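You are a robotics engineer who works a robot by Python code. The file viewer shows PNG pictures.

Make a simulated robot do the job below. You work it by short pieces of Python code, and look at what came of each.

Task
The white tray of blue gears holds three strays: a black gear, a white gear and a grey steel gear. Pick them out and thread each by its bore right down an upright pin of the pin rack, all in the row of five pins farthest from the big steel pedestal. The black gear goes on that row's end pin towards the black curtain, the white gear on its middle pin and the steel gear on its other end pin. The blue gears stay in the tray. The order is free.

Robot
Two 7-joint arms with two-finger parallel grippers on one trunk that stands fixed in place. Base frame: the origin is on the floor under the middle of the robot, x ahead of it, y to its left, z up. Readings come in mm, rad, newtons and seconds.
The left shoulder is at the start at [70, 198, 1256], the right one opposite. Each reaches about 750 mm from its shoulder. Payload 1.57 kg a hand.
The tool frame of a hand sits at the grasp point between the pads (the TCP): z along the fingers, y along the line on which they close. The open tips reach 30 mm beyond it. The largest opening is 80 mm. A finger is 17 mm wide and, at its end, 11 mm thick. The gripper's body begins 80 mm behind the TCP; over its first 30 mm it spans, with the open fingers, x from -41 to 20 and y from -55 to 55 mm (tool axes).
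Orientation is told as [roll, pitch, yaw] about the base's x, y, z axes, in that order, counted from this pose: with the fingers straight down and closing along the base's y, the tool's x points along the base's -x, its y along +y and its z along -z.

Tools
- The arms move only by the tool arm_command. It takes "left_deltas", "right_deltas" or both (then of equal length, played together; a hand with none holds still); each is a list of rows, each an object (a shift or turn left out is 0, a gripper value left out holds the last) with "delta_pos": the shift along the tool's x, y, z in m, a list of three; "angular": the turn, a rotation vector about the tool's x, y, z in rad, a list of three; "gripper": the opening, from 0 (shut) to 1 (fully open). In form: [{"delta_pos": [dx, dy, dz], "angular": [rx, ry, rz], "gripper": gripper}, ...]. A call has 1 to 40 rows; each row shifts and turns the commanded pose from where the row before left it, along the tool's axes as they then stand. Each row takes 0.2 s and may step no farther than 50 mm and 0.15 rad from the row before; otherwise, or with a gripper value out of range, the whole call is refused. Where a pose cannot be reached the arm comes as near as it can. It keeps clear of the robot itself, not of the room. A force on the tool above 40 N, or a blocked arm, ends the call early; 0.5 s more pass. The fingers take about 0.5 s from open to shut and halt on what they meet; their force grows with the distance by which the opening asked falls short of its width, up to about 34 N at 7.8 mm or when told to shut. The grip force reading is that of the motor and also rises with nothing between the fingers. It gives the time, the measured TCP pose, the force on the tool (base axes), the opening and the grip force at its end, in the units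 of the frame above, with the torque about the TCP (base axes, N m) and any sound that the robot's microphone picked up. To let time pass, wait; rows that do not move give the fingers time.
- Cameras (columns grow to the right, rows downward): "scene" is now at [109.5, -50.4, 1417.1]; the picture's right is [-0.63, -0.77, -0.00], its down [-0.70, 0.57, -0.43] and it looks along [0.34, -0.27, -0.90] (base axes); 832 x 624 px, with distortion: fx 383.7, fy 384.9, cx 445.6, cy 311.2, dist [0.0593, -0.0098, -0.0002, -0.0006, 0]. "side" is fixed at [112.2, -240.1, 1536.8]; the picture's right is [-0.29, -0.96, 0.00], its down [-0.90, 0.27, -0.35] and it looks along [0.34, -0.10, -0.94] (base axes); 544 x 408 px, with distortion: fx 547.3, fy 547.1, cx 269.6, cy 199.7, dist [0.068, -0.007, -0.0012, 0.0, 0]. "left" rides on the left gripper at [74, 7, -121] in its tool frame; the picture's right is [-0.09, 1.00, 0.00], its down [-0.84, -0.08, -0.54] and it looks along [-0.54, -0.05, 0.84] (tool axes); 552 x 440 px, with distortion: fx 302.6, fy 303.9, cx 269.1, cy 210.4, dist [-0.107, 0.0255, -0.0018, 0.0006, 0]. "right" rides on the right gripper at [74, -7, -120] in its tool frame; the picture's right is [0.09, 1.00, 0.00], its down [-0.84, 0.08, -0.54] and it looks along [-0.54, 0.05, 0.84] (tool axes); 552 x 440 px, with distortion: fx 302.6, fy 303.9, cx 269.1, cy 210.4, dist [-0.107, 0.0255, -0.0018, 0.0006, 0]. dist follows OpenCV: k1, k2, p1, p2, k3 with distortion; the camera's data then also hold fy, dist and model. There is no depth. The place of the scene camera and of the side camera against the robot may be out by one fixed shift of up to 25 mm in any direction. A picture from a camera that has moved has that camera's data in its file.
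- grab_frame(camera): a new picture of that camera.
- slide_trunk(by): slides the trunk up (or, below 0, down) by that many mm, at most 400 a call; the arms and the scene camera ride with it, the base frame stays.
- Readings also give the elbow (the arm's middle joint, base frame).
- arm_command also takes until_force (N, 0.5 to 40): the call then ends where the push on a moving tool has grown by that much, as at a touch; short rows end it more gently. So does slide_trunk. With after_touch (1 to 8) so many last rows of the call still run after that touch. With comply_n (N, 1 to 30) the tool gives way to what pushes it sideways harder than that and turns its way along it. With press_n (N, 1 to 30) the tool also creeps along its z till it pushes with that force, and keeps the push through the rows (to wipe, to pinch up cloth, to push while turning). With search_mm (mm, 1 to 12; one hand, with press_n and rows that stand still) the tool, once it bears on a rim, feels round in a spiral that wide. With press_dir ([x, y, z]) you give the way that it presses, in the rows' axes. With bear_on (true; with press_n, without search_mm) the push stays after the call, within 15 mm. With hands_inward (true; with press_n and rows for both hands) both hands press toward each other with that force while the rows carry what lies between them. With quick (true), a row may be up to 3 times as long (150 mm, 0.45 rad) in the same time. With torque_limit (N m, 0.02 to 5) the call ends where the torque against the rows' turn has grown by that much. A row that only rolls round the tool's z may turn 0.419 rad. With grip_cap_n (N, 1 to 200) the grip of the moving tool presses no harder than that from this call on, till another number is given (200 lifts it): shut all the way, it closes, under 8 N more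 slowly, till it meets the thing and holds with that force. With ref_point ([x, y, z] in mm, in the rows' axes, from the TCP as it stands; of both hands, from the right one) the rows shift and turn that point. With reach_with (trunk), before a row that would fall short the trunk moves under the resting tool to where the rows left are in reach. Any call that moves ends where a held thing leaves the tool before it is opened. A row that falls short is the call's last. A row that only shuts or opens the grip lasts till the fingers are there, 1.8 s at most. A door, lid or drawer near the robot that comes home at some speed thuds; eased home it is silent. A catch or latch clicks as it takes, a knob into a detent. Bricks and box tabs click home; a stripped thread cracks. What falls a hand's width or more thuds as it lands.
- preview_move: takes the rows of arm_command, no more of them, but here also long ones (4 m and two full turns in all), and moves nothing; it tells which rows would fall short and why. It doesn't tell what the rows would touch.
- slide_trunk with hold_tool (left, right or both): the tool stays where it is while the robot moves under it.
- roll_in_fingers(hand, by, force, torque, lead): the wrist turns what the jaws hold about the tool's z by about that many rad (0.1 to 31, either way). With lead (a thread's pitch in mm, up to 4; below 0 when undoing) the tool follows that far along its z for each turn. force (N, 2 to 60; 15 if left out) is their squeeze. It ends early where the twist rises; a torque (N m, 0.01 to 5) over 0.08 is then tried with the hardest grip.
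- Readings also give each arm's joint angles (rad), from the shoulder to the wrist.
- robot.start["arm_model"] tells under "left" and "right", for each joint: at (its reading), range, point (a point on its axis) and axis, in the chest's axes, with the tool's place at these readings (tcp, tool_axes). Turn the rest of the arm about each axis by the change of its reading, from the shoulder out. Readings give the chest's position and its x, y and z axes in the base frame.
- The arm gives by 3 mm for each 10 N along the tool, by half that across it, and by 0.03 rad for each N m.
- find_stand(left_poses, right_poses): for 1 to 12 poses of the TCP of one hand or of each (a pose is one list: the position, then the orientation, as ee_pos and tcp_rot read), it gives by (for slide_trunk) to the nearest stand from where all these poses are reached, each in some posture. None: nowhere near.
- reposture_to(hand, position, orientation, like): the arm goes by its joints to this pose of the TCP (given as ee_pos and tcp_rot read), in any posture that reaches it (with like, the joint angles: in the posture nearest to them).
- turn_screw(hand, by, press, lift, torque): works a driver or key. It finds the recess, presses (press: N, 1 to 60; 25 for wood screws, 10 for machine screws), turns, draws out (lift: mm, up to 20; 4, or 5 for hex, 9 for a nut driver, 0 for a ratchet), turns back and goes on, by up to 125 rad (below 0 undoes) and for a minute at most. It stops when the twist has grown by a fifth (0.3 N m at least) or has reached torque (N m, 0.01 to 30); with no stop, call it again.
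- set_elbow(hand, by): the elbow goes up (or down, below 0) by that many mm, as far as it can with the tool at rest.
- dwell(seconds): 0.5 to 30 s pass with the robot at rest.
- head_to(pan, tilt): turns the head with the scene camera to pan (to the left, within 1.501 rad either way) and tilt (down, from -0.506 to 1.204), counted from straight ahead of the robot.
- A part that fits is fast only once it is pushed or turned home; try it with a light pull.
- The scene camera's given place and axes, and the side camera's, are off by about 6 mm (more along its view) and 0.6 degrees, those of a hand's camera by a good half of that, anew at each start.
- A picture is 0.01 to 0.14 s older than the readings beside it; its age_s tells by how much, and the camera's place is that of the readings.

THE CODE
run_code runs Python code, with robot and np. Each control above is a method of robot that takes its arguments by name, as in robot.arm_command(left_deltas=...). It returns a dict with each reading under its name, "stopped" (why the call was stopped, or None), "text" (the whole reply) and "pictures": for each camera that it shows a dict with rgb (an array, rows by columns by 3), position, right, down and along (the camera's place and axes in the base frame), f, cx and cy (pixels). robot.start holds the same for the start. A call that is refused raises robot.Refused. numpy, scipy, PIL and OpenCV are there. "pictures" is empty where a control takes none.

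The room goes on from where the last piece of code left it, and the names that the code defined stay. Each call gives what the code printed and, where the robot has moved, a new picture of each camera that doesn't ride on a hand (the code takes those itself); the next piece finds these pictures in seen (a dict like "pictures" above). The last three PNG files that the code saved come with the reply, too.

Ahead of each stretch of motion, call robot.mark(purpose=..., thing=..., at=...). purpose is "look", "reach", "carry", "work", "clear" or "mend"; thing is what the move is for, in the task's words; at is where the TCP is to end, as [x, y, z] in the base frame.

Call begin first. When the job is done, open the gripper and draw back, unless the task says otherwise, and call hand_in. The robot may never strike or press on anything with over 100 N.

Request:
begin()

```text
The code runs in /workdir/runs/start0.
time: 0.0
left_ee_pos: [328.7, -30.0, 846.4]
left_tcp_rot: [0.002, 0.002, 0.001]
left_force: [0.8, 0.3, 0.5]
left_wrist_torque: [0.0, -0.01, -0.02]
left_finger_gap: 80.0
left_grip_force: 0.1
left_joint angles: [0.051, -0.113, -0.862, 1.709, -0.035, -1.827, 0.859]
left_elbow: [100.7, 151.0, 1008.7]
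right_ee_pos: [207.8, -610.5, 925.5]
right_tcp_rot: [0.003, 0.002, 0.0]
right_force: [-0.8, -0.1, -1.0]
right_wrist_torque: [-0.02, -0.03, -0.03]
right_finger_gap: 80.0
right_grip_force: 0.0
right_joint angles: [-0.641, 0.857, 0.866, 1.595, 1.018, -1.658, -0.503]
right_elbow: [-4.6, -401.4, 1124.8]
trunk travel left (down, up): [-829.0, 111.0]
chest position: [1.2, -1.5, 1254.3]
chest axes: [[1.0, 0.0002, -0.001], [-0.0002, 1.0, 0.002], [0.001, -0.002, 1.0]]
head pan, tilt: [-0.686, 1.121]
at 0 s; pictures: scene, side
```

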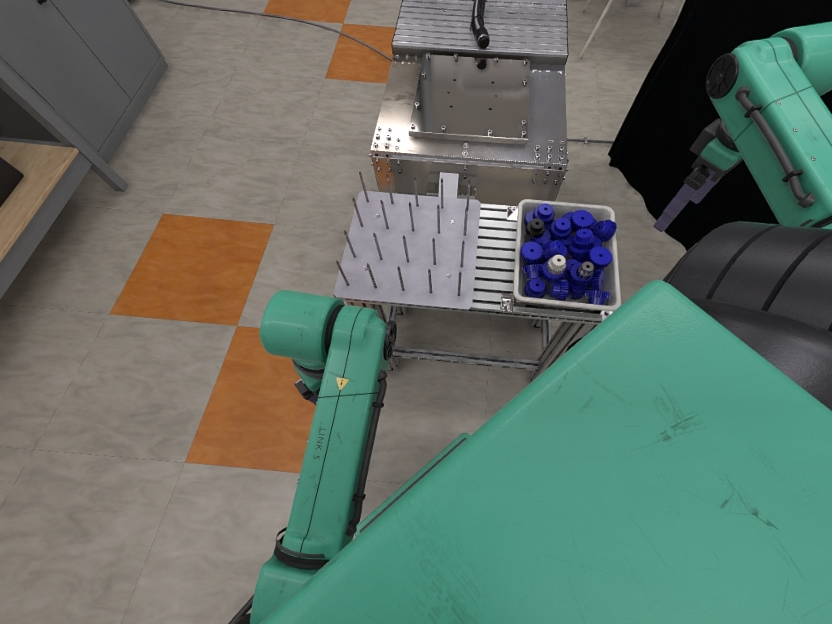

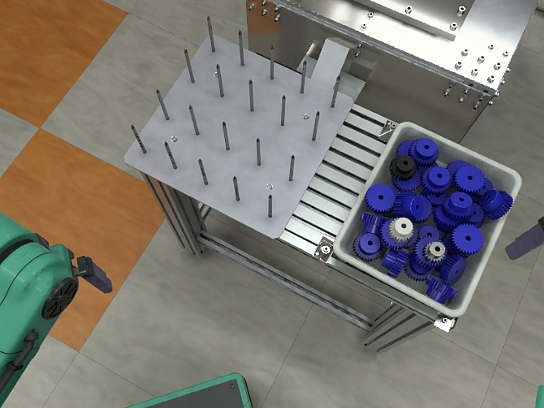

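```python
import cv2, json
from PIL import Image
print(robot.start.keys())
for k,v in robot.start['pictures'].items():
    print(k,{a:b for a,b in v.items() if a!='rgb'})
print(robot.start['arm_model'])
def crop(p,box,s,name):
    im=Image.fromarray(p['rgb'] if isinstance(p,dict) else p).crop(box)
    im=im.resize((int(im.width*s),int(im.height*s)),Image.BICUBIC); im.save(name)
P0=robot.start['pictures']
crop(P0['scene'],(320,160,640,330),4,'a.png')
crop(P0['side'],(320,110,544,330),5,'b.png')
crop(P0['side'],(110,0,370,250),4,'c.png')
```

```text
dict_keys(['stopped', 'text', 'time', 'left_ee_pos', 'left_tcp_rot', 'left_force', 'left_wrist_torque', 'left_finger_gap', 'left_grip_force', 'left_joint angles', 'left_elbow', 'right_ee_pos', 'right_tcp_rot', 'right_force', 'right_wrist_torque', 'right_finger_gap', 'right_grip_force', 'right_joint angles', 'right_elbow', 'trunk travel left (down, up)', 'chest position', 'chest axes', 'head pan, tilt', 'pictures', 'arm_model'])
scene {'position': array([ 109.5,  -50.4, 1417.1]), 'right': array([-0.6337, -0.7736, -0.0009]), 'down': array([-0.6969,  0.5714, -0.4334]), 'along': array([ 0.3358, -0.274 , -0.9012]), 'f': 383.7, 'cx': 445.6, 'cy': 311.2, 'fy': 384.9, 'dist': array([ 0.0593, -0.0098, -0.0002, -0.0006,  0.    ]), 'model': 'radial', 'age_s': 0.115}
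right {'position': array([ 134.4, -618.9, 1046.7]), 'right': array([-9.210e-02,  9.957e-01,  9.000e-04]), 'down': array([0.837 , 0.077 , 0.5417]), 'along': array([ 0.5394,  0.0507, -0.8406]), 'f': 302.6, 'cx': 269.1, 'cy': 210.4, 'fy': 303.9, 'dist': array([-0.107 ,  0.0255, -0.0018,  0.0006,  0.    ]), 'model': 'radial', 'age_s': 0.124}
left {'position': array([255.9, -22.4, 966.8]), 'right': array([ 9.140e-02,  9.958e-01, -4.000e-04]), 'down': array([ 0.8377, -0.0766,  0.5407]), 'along': array([ 0.5385, -0.0497, -0.8412]), 'f': 302.6, 'cx': 269.1, 'cy': 210.4, 'fy': 303.9, 'dist': array([-0.107 ,  0.0255, -0.0018,  0.0006,  0.    ]), 'model': 'radial', 'age_s': 0.115}
side {'position': array([ 112.2, -240.1, 1536.8]), 'right': array([-0.287 , -0.9579,  0.    ]), 'down': array([-0.8969,  0.2687, -0.3512]), 'along': array([ 0.3364, -0.1008, -0.9363]), 'f': 547.3, 'cx': 269.6, 'cy': 199.7, 'fy': 547.1, 'dist': array([ 0.068 , -0.007 , -0.0012,  0.    ,  0.    ]), 'model': 'radial', 'age_s': 0.11}
{'left': {'at': [0.05096, -0.11275, -0.86202, 1.70903, -0.03473, -1.82736, 0.85835], 'range': [[-1.15192, 2.96706], [-0.40143, 2.56563], [-2.56563, 2.56563], [0.03491, 2.51327], [-2.86234, 2.86234], [-2.00713, 2.00713], [-3.00197, 3.00197]], 'point': [[68.7, 136.0, 0.1], [68.7, 200.8, 0.0], [72.6, 192.3, -74.4], [99.6, 151.3, -244.5], [161.2, 78.5, -248.0], [327.2, -25.7, -198.4], [327.3, -25.8, -253.4]], 'axis': [[0.0, -1.0, 0.002], [0.9987, 0.0001, 0.0519], [-0.0516, 0.1144, 0.9921], [-0.762, -0.6467, 0.0349], [-0.6323, 0.7312, -0.2561], [-0.7566, -0.6539, 0.0013], [-0.0006, 0.0027, 1.0]], 'slides': [False, False, False, False, False, False, False], 'tcp': [327.4, -26.3, -408.4], 'tool_axes': [[-1.0, -0.0002, -0.0006], [-0.0002, 1.0, -0.0027], [0.0006, -0.0027, -1.0]]}, 'right':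 {'at': [-0.64001, 0.85626, 0.86551, 1.59558, 1.01735, -1.65824, -0.50265], 'range': [[-1.15192, 2.96706], [-0.40143, 2.56563], [-2.56563, 2.56563], [0.03491, 2.51327], [-2.86234, 2.86234], [-2.00713, 2.00713], [-3.00197, 3.00197]], 'point': [[68.7, -131.1, 0.6], [68.7, -195.9, 0.8], [39.5, -252.6, -38.5], [-4.9, -398.7, -128.2], [64.5, -463.9, -134.5], [206.1, -607.2, -117.2], [206.1, -607.4, -172.2]], 'axis': [[0.0, -1.0, 0.002], [-0.8027, 0.0012, 0.5964], [-0.3908, -0.7565, -0.5244], [-0.3191, -0.4231, 0.848], [0.8728, -0.4798, 0.0891], [-0.4819, -0.8762, 0.0014], [0.0009, -0.0021, -1.0]], 'slides': [False, False, False, False, False, False, False], 'tcp': [206.3, -607.7, -327.2], 'tool_axes': [[-1.0, 0.0001, -0.0009], [0.0001, 1.0, -0.0021], [0.0009, -0.0021, -1.0]]}}
at 0 s; pictures: a.png, b.png, c.png
```

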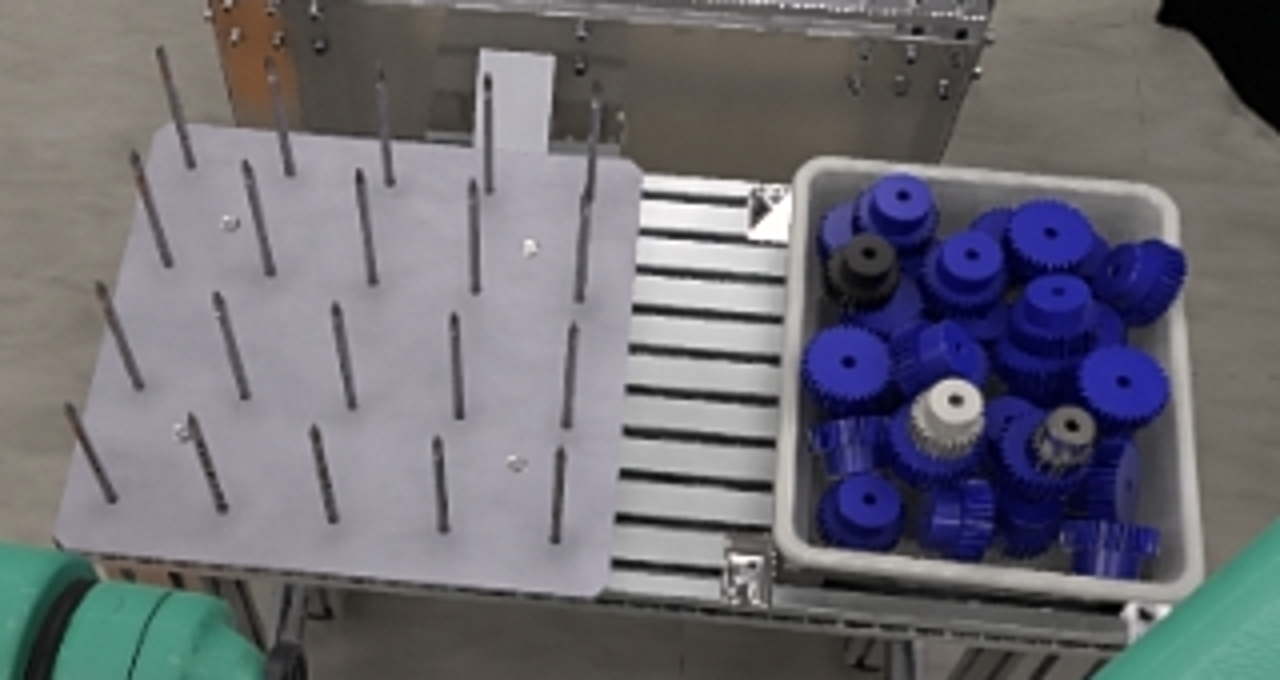

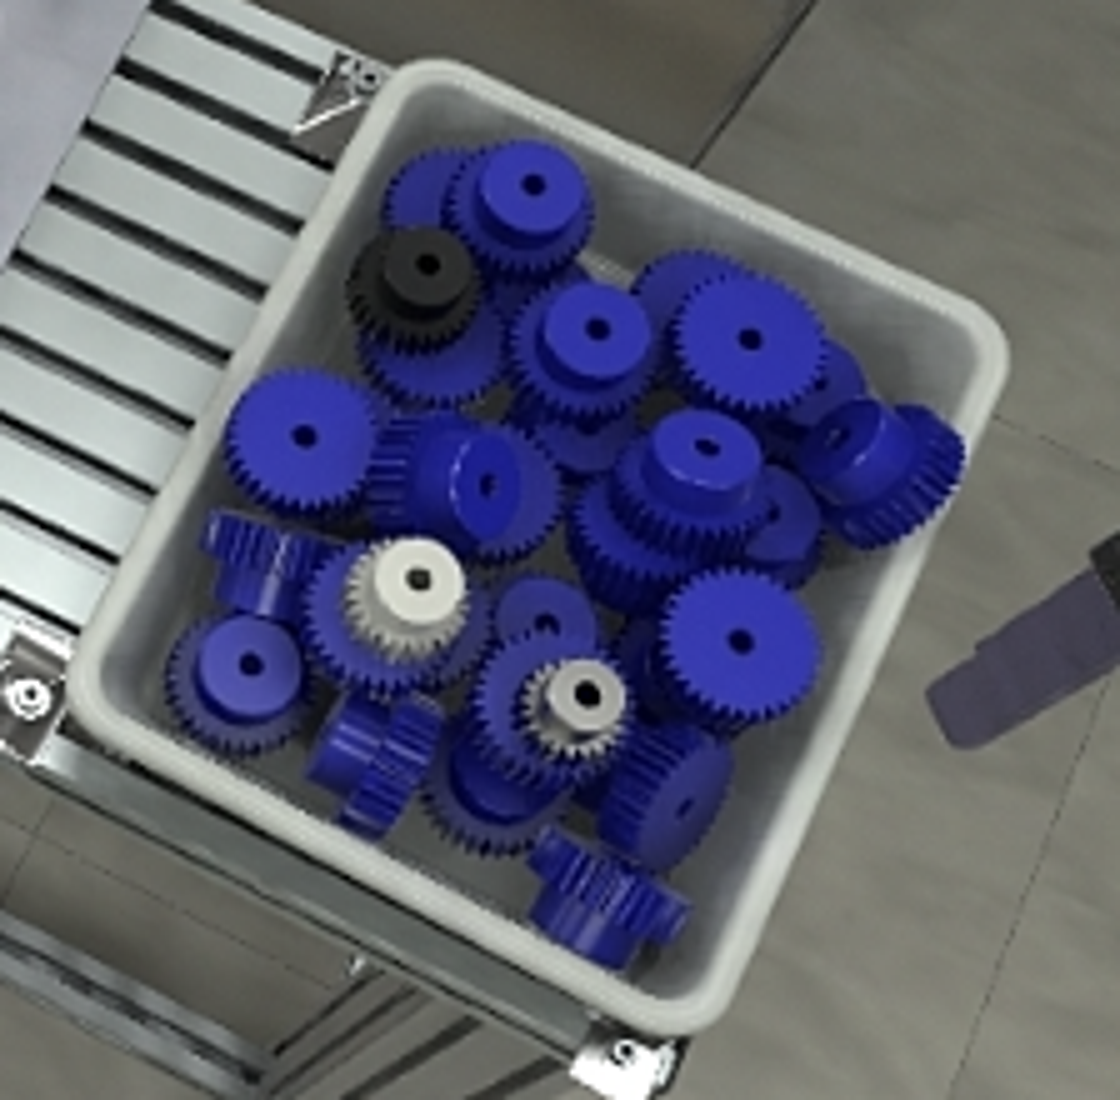

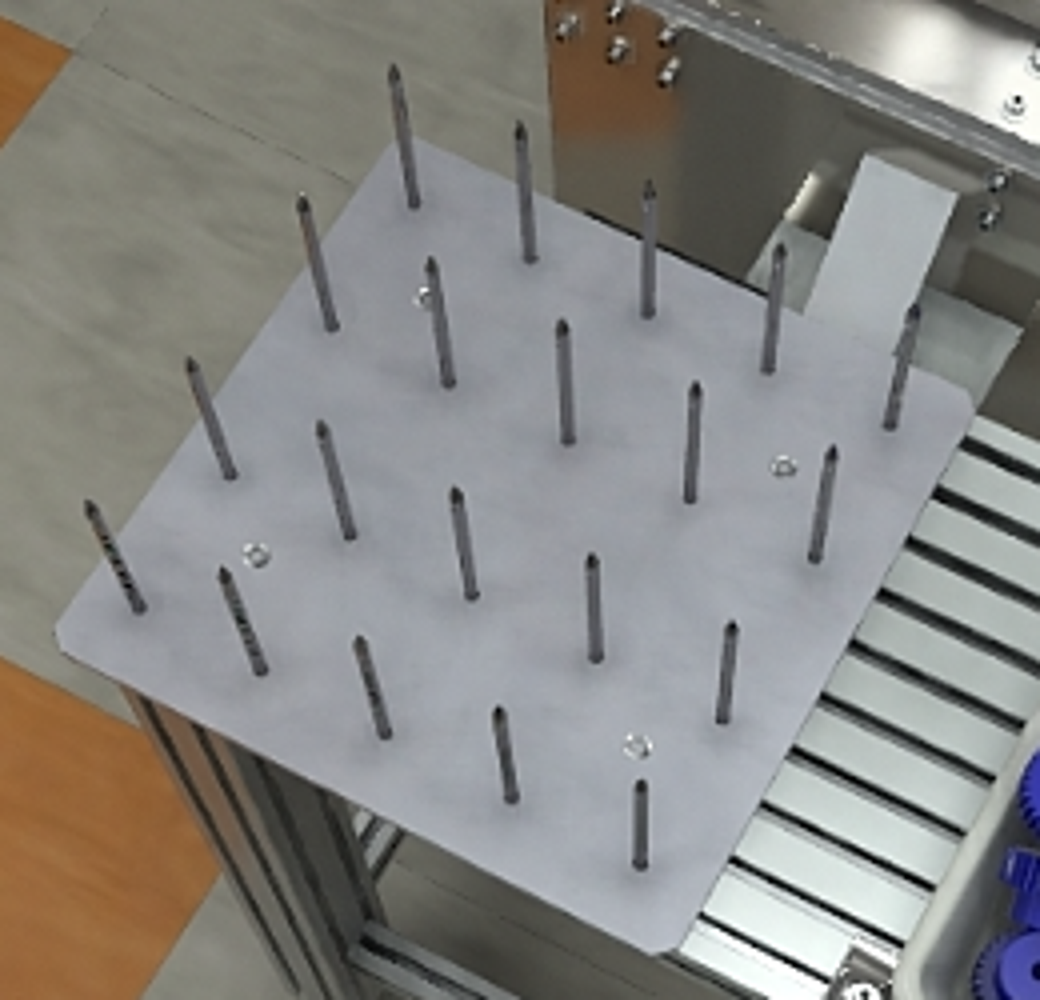

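```python
from scipy.spatial.transform import Rotation as Rot
from scipy.optimize import least_squares
np.set_printoptions(precision=2,suppress=True)
def Kof(p): return np.array([[p['f'],0,p['cx']],[0,p['fy'],p['cy']],[0,0,1.]])
def Rof(p):
    M=np.array([p['right'],p['down'],p['along']],float)
    u,s,vt=np.linalg.svd(M); return u@vt
def ray(p,uv):
    x=cv2.undistortPointsIter(np.array([[uv]],float),Kof(p),np.array(p['dist'],float),None,None,(3,100,1e-9))[0,0]
    d=Rof(p).T@np.array([x[0],x[1],1.]); return np.array(p['position'],float),d/np.linalg.norm(d)
def proj(p,X):
    X=np.atleast_2d(np.array(X,float))
    Xc=(X-np.array(p['position']))@Rof(p).T
    uv,_=cv2.projectPoints(Xc,np.zeros(3),np.zeros(3),Kof(p),np.array(p['dist'],float))
    return uv[:,0].squeeze()
def tri(obs):
    A=np.zeros((3,3));b=np.zeros(3)
    for p,uv in obs:
        o,d=ray(p,uv);M=np.eye(3)-np.outer(d,d);A+=M;b+=M@o
    X=np.linalg.solve(A,b)
    return X,[np.round(proj(p,X)-uv,1) for p,uv in obs]
def atz(p,uv,z):
    o,d=ray(p,uv); return o+d*(z-o[2])/d[2]
sc=lambda u,v:(320+u/4-.5+.125,160+v/4-.5+.125)
sb=lambda u,v:(320+u/5-.4,110+v/5-.4)
sd=lambda u,v:(110+u/4-.375,v/4-.375)
S,D=P0['scene'],P0['side']
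pts={'black':(sc(869,254),sb(428,264)),'white':(sc(955,401),sb(419,579)),'steel':(sc(1072,425),sb(587,693)),
'b1':(sc(112,499),sd(140,608)),'b2':(sc(222,509),sd(262,670)),'b3':(sc(333,519),sd(386,734)),'b4':(sc(443,529),sd(512,798)),'b5':(sc(555,540),sd(641,864)),
't1':(sc(69,402),sd(89,501)),'t2':(sc(191,412),sd(223,566)),'t3':(sc(314,423),sd(359,635)),'t4':(sc(437,435),sd(499,705)),'t5':(sc(561,446),sd(641,778)),
'fb1':(sc(190,165),sd(414,205)),'ft1':(sc(159,46),sd(393,64)),'fb5':(sc(590,200),sd(890,426)),
'blueA':(sc(848,361),sb(304,436)),'blueB':(sc(1123,381),sb(741,641)),'blueC':(sc(1050,233),sb(750,339)),'blueD':(sc(903,196),sb(534,184)),'blueE':(sc(971,255),sb(597,329)),'blueF':(sc(869,499),sb(251,664))}
T0={}
for k,(a,b) in pts.items():
    T0[k],e=tri([(S,a),(D,b)]);print(k,T0[k],e)
crop(P0['left'],(0,0,552,440),2,'a.png');crop(P0['right'],(0,0,552,440),2,'b.png')
```

```text
black [ 404.07 -555.59  726.06] [array([0.6, 0.5]), array([-0.5, -1. ])]
white [ 299.38 -505.18  750.65] [array([0.7, 0.6]), array([-0.6, -1.1])]
steel [ 251.9  -538.66  752.18] [array([0.7, 0.6]), array([-0.5, -1.1])]
b1 [ 570.45 -150.45  676.87] [array([0.8, 0.6]), array([-0.8, -1.1])]
b2 [ 528.16 -193.92  674.78] [array([0.9, 0.7]), array([-0.8, -1.2])]
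b3 [ 484.39 -237.49  674.61] [array([0.9, 0.7]), array([-0.8, -1.3])]
b4 [ 442.04 -281.17  672.25] [array([0.9, 0.8]), array([-0.8, -1.3])]
b5 [ 398.71 -325.21  670.1 ] [array([0.8, 0.7]), array([-0.7, -1.3])]
t1 [ 569.95 -151.32  773.02] [array([0.8, 0.6]), array([-0.8, -1. ])]
t2 [ 528.69 -194.85  771.11] [array([0.8, 0.6]), array([-0.7, -1. ])]
t3 [ 485.31 -238.14  770.87] [array([0.8, 0.6]), array([-0.7, -1.1])]
t4 [ 443.33 -282.15  767.22] [array([0.7, 0.6]), array([-0.6, -1.1])]
t5 [ 399.28 -325.5   767.37] [array([0.8, 0.7]), array([-0.7, -1.2])]
fb1 [ 734.51 -315.85  679.94] [array([0.9, 0.7]), array([-0.8, -1.2])]
ft1 [ 737.53 -317.32  771.75] [array([0.7, 0.5]), array([-0.6, -0.9])]
fb5 [ 563.52 -491.4   674.34] [array([0.6, 0.5]), array([-0.5, -0.9])]
blueA [ 360.01 -496.16  726.56] [array([0.8, 0.7]), array([-0.7, -1.2])]
blueB [ 259.12 -600.39  724.28] [array([0.7, 0.6]), array([-0.6, -1.2])]
blueC [ 350.39 -643.57  725.18] [array([0.6, 0.5]), array([-0.5, -1. ])]
blueD [ 420.55 -598.68  726.59] [array([0.6, 0.5]), array([-0.5, -0.9])]
blueE [ 367.56 -598.64  725.63] [array([0.7, 0.6]), array([-0.6, -1.1])]
blueF [ 301.3  -462.49  695.  ] [array([0.7, 0.6]), array([-0.6, -1.2])]
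at 0 s; pictures: a.png, b.png
```

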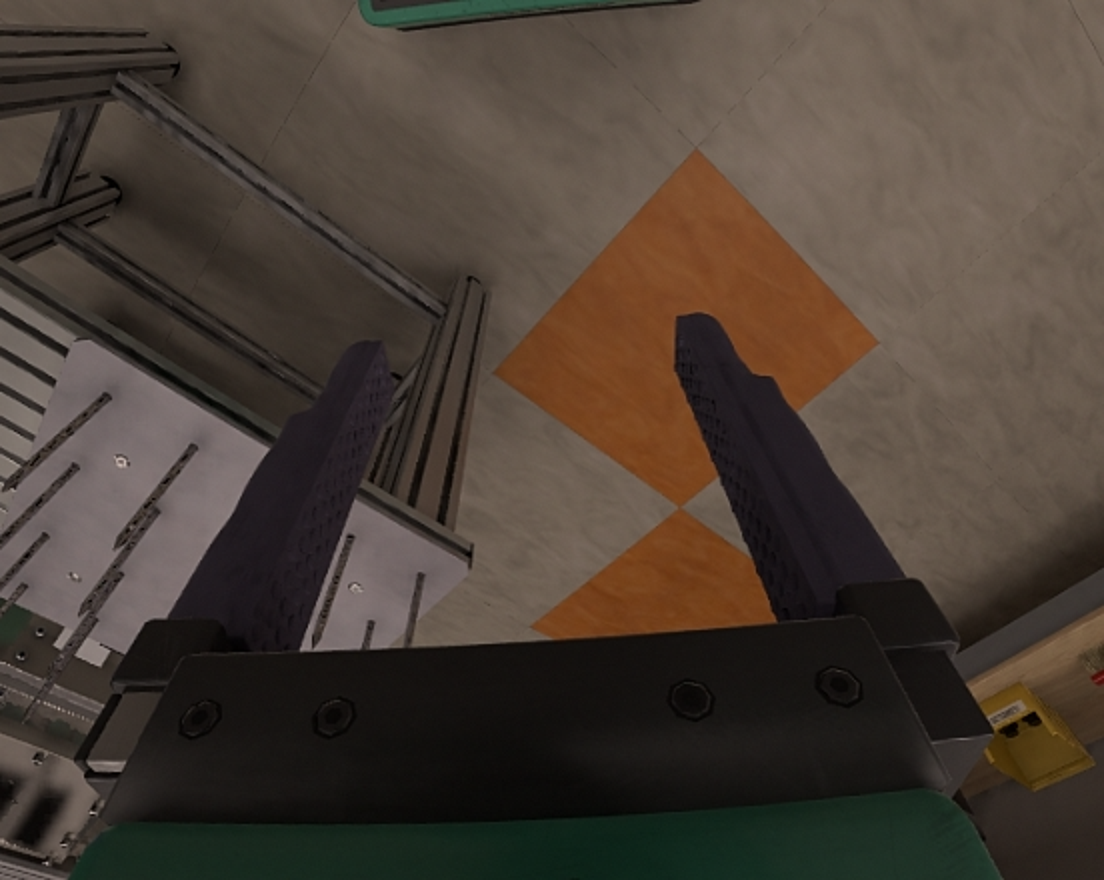

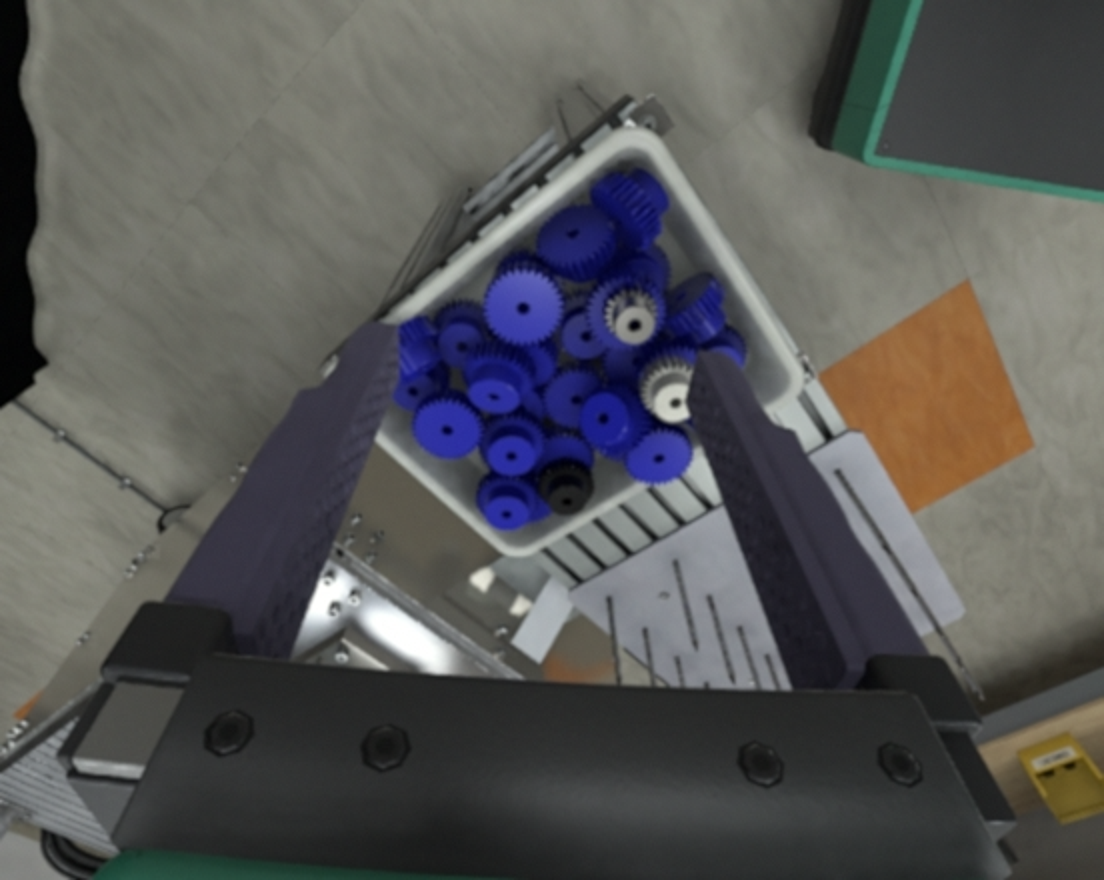

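```python
crop(P0['right'],(180,70,400,290),5,'a.png');crop(P0['left'],(0,150,260,370),4,'b.png');crop(P0['right'],(280,200,510,360),5,'c.png')
```

```text
at 0 s; pictures: a.png, b.png, c.png
```

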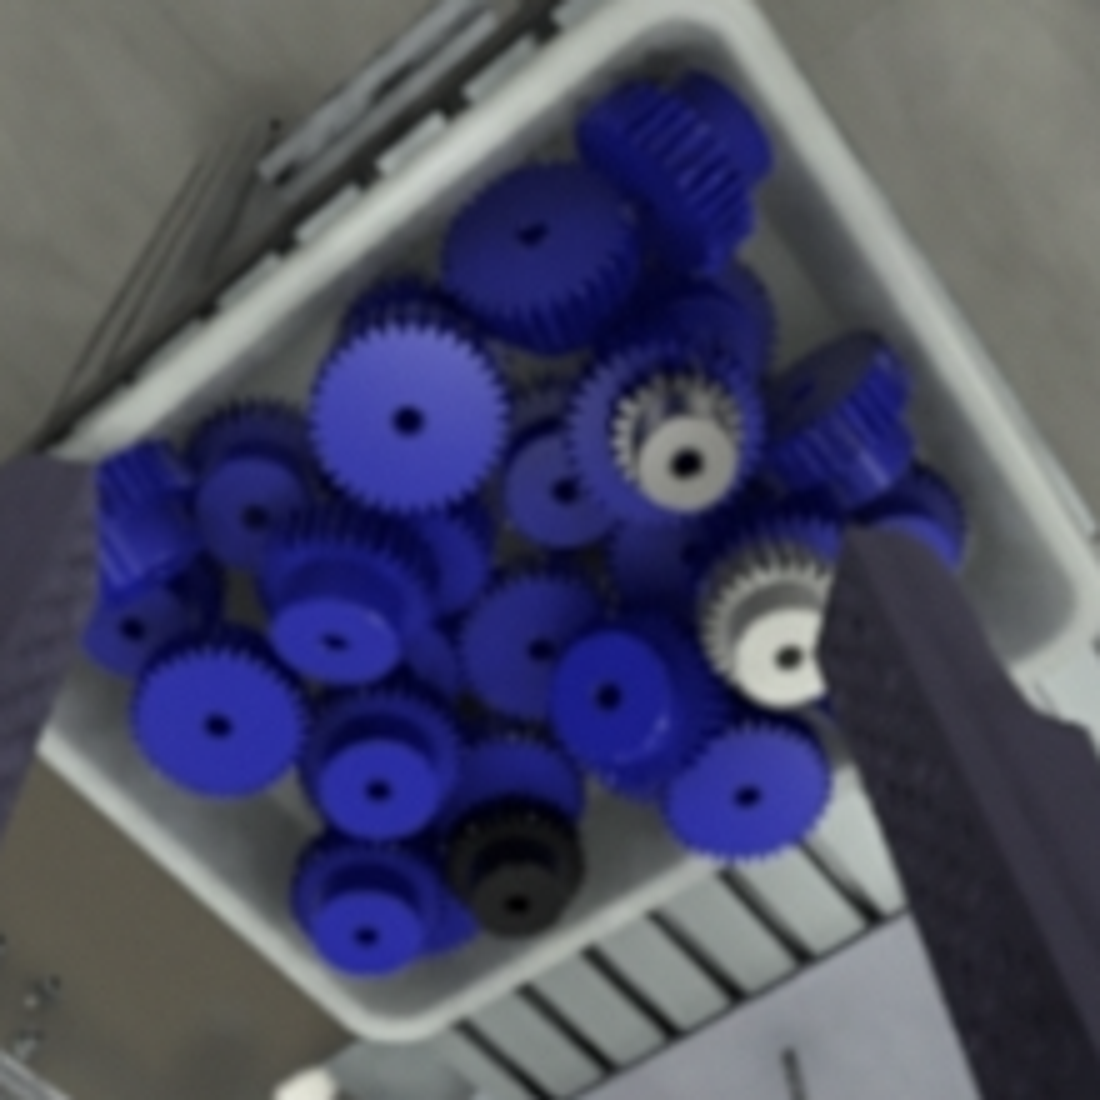

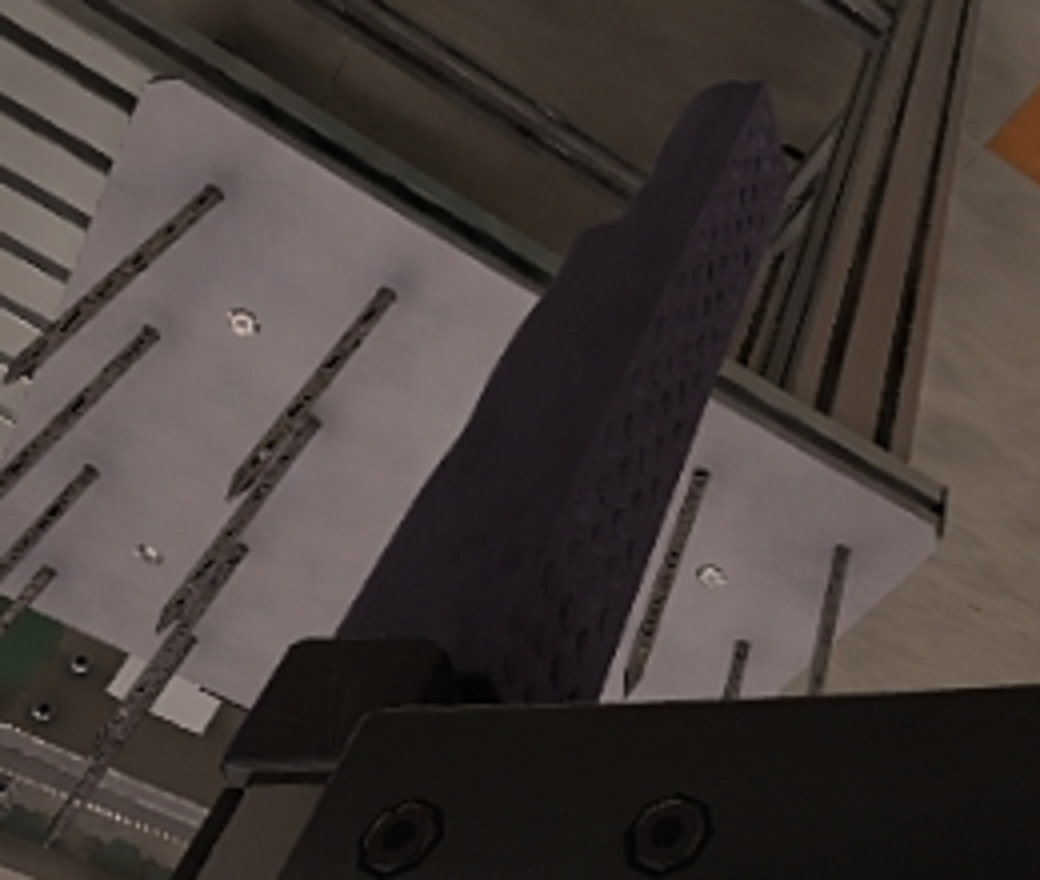

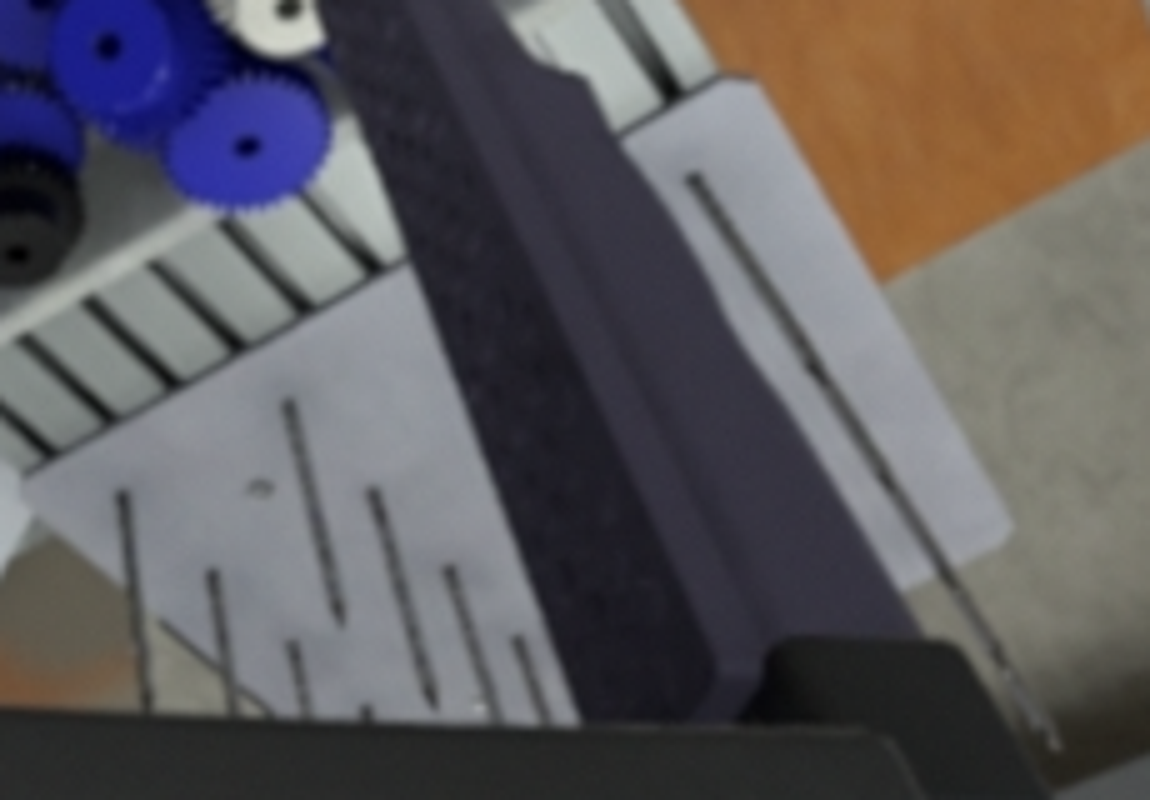

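```python
def cz(x0,y0,s): return lambda u,v:(x0+(u+.5)/s-.5,y0+(v+.5)/s-.5)
FR={'S0':('scene',P0['scene']),'D0':('side',P0['side']),'L0':('left',P0['left']),'R0':('right',P0['right'])}
OBS=[]
def add(fr,f,d,sig=0.4):
    for k,uv in d.items(): OBS.append((fr,k,np.array(f(*uv)),sig))
add('S0',sc,{'black':(869,254),'white':(955,401),'steel':(1072,425),'A':(848,361),'B':(1123,381),'C':(1050,233),'D':(903,196),'E':(971,255),'F':(869,499),'G':(1058,292),
'b01':(112,499),'b02':(222,509),'b03':(333,519),'b04':(443,529),'b05':(555,540),'t01':(69,402),'t02':(191,412),'t03':(314,423),'t04':(437,435),'t05':(561,446),
'b11':(139,386),'b12':(245,396),'b13':(352,406),'b14':(459,416),'b15':(567,425),'t11':(99,281),'t12':(217,291),'t13':(335,301),'t14':(454,311),'t15':(574,321),
'b21':(168,264),'b22':(270,273),'b23':(373,282),'b24':(476,291),'b25':(580,299),'b31':(190,165),'b32':(290,174),'b33':(390,182),'b34':(490,191),
's1':(516,462),'s2':(531,246),'s4':(230,222)})
add('D0',sb,{'black':(428,264),'white':(419,579),'steel':(587,693),'A':(304,436),'B':(741,641),'C':(750,339),'D':(534,184),'E':(597,329),'F':(251,664),'G':(706,446),'H':(489,485)})
add('D0',sd,{'b01':(140,608),'b02':(262,670),'b03':(386,734),'b04':(512,798),'b05':(641,864),'t01':(89,501),'t02':(223,566),'t03':(359,635),'t04':(499,705),'t05':(641,778),
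'b11':(230,475),'b12':(350,535),'b13':(472,596),'b14':(596,657),'b15':(723,719),'t11':(190,357),'t12':(321,420),'t13':(456,486),'t14':(592,552),'t15':(733,620),
'b21':(333,327),'b22':(449,383),'b23':(568,440),'b24':(690,498),'b25':(815,559),'b31':(414,205),'b32':(530,259),'b33':(648,314),'b34':(768,370),'b35':(890,426),'t25':(834,445),'t24':(697,380),
's1':(638,746),'s2':(783,466),'s3':(257,555)})
add('R0',cz(180,70,5),{'black':(517,904),'white':(790,657),'steel':(686,463),'A':(748,796),'B':(408,420),'C':(218,725),'D':(367,935),'E':(378,790),'G':(334,641),'H':(609,696)})
add('R0',cz(280,200,5),{'b05':(694,179),'b25':(289,403),'b24':(374,492),'b23':(449,568),'b22':(519,639),'b35':(123,495),'b34':(213,573),'b33':(293,645),'t25':(342,628),'t24':(434,708),'s2':(260,489)},0.6)
add('L0',cz(0,150,4),{'b05':(214,192),'b04':(387,294),'b02':(703,473),'b01':(843,549),'t05':(5,383),'t04':(229,498),'t02':(626,695),'b15':(152,332),'b25':(91,470),'b35':(48,571),'b14':(312,422),'t14':(159,631),'b11':(742,645),'s1':(242,322),'s2':(148,552),'s3':(711,574)})
def corr(p,c,shift=np.zeros(3)):
    R=Rof(p);q=dict(p)
    q['position']=np.array(p['position'])+R.T@c[:3]+shift
    R2=Rot.from_rotvec(c[3:6]).as_matrix()@R
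    q['right'],q['down'],q['along']=R2; return q
def pinpt(g,k):
    r=int(k[1]);c=int(k[2])
    u=np.array([np.cos(g[3]),np.sin(g[3]),0]);v=np.array([-np.sin(g[3]),np.cos(g[3]),0])
    return g[:3]+u*g[4]*(c-3)+v*[0,g[5],g[6],g[7]][r]+np.array([0,0,g[8] if k[0]=='t' else 0])
ispin=lambda k: len(k)==3 and k[0] in 'bt' and k[1:].isdigit()
CAMS=['scene','side','left','right']
EXTRA=[]
def BA(verbose=True):
    global CAL,PT,G,SH,FC
    names=sorted({k for _,k,_,_ in OBS if not ispin(k) and sum(o[1]==k for o in OBS)>1})
    X0=[tri([(FR[f][1],uv) for f,k,uv,_ in OBS if k==n])[0] for n in names]
    frs=list(FR)
    x0=np.r_[np.zeros(27),[484,-237,674,np.radians(-135),61,75,160,234,96],np.ravel(X0),np.zeros(6*len(frs))]
    byf={f:[o for o in OBS if o[0]==f and (ispin(o[1]) or o[1] in names)] for f in frs}
    def un(x):
        cal={c:x[6*i:6*i+6]*np.r_[1,1,1,.001,.001,.001] for i,c in enumerate(CAMS)}
        n=36+3*len(names)
        return cal,x[24:27],x[27:36],dict(zip(names,x[36:n].reshape(-1,3))),dict(zip(frs,x[n:].reshape(-1,6)*np.r_[1,1,1,.001,.001,.001]))
    def res(x,det=False):
        cal,sh,g,pt,fc=un(x);r=[];dd={}
        for f in frs:
            if not byf[f]: continue
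            c,p=FR[f];q=corr(p,cal[c]+fc[f],sh if c in('scene','side') else np.zeros(3))
            X=[pinpt(g,o[1]) if ispin(o[1]) else pt[o[1]] for o in byf[f]]
            e=np.atleast_2d(proj(q,X))-np.array([o[2] for o in byf[f]]);dd[f]=e
            r.append((e/np.array([o[3] for o in byf[f]])[:,None]).ravel())
        if det: return dd
        for c in CAMS:
            s=np.r_[4,4,6,.007,.007,.007] if c in('scene','side') else np.r_[2,2,3,.004,.004,.004]
            r.append(cal[c]/s)
        r.append(sh/12)
        for f in frs: r.append(fc[f]/np.r_[.3,.3,.3,.001,.001,.001])
        for fn in EXTRA: r.append(fn(cal,g,pt))
        return np.concatenate(r)
    s=least_squares(res,x0,loss='soft_l1',f_scale=2.,x_scale='jac')
    CAL,SH,G,PT,FC=un(s.x)
    sd_=np.sqrt(np.diag(np.linalg.inv(s.jac.T@s.jac)))
    if verbose:
        for f,e in res(s.x,True).items():
            print(f,'rms %.2f'%np.sqrt((e**2).mean()),[(byf[f][i][1],e[i].round(1)) for i in range(len(e)) if np.abs(e[i]).max()>1.0])
        for i,c in enumerate(CAMS): print(c,s.x[6*i:6*i+6],'+-',sd_[6*i:6*i+6])
        print('shift',SH,'grid',G,np.degrees(G[3]),sd_[27:36])
        for i,n in enumerate(names): print(n,PT[n],sd_[36+3*i:39+3*i])
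        for k in('t01','t03','t05'): print(k,pinpt(G,k))
def cam(f):
    c,p=FR[f];return corr(p,CAL[c]+FC.get(f,0),SH if c in('scene','side') else np.zeros(3))
BA()
```

```text
S0 rms 0.16 []
D0 rms 0.15 []
L0 rms 0.20 []
R0 rms 0.18 []
scene [-1.6   1.34  1.91 -0.59 -1.25  0.92] +- [3.1  3.06 4.13 2.82 2.53 2.62]
side [ 0.52 -1.24 -1.62 -7.56 -6.26 -1.25] +- [3.09 3.04 4.14 2.48 2.45 2.61]
left [-0.23  0.77 -1.32  1.65 -9.36 -0.38] +- [1.96 1.71 2.38 2.36 2.56 2.46]
right [ 0.07 -0.95  0.9  -3.02  3.05  1.03] +- [1.95 1.74 2.39 2.77 3.35 2.81]
shift [10.47  9.5  -2.05] grid [ 518.21 -237.22  630.57   -2.36   64.84   78.06  170.15  249.28  101.63] -135.10080556892186 [2.58 1.87 3.25 0.   0.38 0.51 1.02 1.49 0.73]
A [ 385.5  -508.25  688.12] [2.22 2.16 2.93]
B [ 278.93 -616.4   687.91] [2.08 2.38 3.22]
C [ 375.27 -663.09  687.52] [2.37 2.67 3.25]
D [ 449.17 -616.24  688.3 ] [2.53 2.56 3.1 ]
E [ 393.55 -616.19  687.44] [2.35 2.49 3.11]
F [ 323.39 -471.83  657.42] [2.31 2.6  5.11]
G [ 342.6  -631.52  691.52] [2.24 2.49 3.17]
H [ 348.77 -555.96  698.29] [2.2  2.24 3.05]
black [ 432.01 -570.88  688.06] [2.41 2.38 3.02]
s1 [ 479.26 -343.64  631.71] [2.53 2.06 3.44]
s2 [ 595.61 -450.83  630.31] [3.08 2.35 3.47]
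s3 [ 621.58 -203.34  629.62] [3.37 2.11 3.67]
steel [ 271.27 -550.96  717.93] [1.99 2.15 2.86]
white [ 320.79 -515.42  717.74] [2.05 2.11 2.78]
t01 [ 610.08 -145.68  732.2 ]
t03 [ 518.21 -237.22  732.2 ]
t05 [ 426.35 -328.76  732.2 ]
at 0 s; pictures: none, as the robot has not moved
```

```python
def ortho(q,z,xr,yr,s=4):
    xs=np.arange(xr[1],xr[0],-1/s);ys=np.arange(yr[1],yr[0],-1/s)
    X,Y=np.meshgrid(xs,ys,indexing='ij')
    W=np.stack([X,Y,np.full_like(X,z)],-1)
    C=(W-q['position'])@Rof(q).T;x=C[...,0]/C[...,2];y=C[...,1]/C[...,2]
    k1,k2,p1,p2,k3=q['dist'];r2=x*x+y*y;f=1+k1*r2+k2*r2*r2
    u=(x*f+2*p1*x*y+p2*(r2+2*x*x))*q['f']+q['cx'];v=(y*f+p1*(r2+2*y*y)+2*p2*x*y)*q['fy']+q['cy']
    im=cv2.remap(q['rgb'],u.astype('f4'),v.astype('f4'),cv2.INTER_CUBIC)
    for gx in range(int(np.ceil(xr[0]/50)*50),int(xr[1]),50):
        r=int((xr[1]-gx)*s);cv2.line(im,(0,r),(im.shape[1],r),(255,255,0),1);cv2.putText(im,str(gx),(2,r-2),0,.5,(255,0,0),1)
    for gy in range(int(np.ceil(yr[0]/50)*50),int(yr[1]),50):
        c=int((yr[1]-gy)*s);cv2.line(im,(c,0),(c,im.shape[0]),(255,255,0),1);cv2.putText(im,str(gy),(c+2,14),0,.5,(255,0,0),1)
    return im
Image.fromarray(ortho(cam('D0'),688,(170,530),(-760,-400),3)).save('a.png')
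Image.fromarray(ortho(cam('R0'),688,(170,530),(-760,-400),3)).save('b.png')
for yaw in (0,0.4,0.78,-0.4,1.2):
    ps=[[271,-551,735],[321,-515,735],[432,-571,705],[271,-551,830],[610,-146,678],[610,-146,850],[518,-237,678],[426,-329,678],[426,-329,850]]
    r=robot.find_stand(right_poses=[p+[0,0,yaw] for p in ps]);print(yaw,r['text'])
```

```text
0 by: None
0.4 by: None
0.78 by: None
-0.4 by: None
1.2 by: None
at 0 s; pictures: scene, side, a.png, b.png
```

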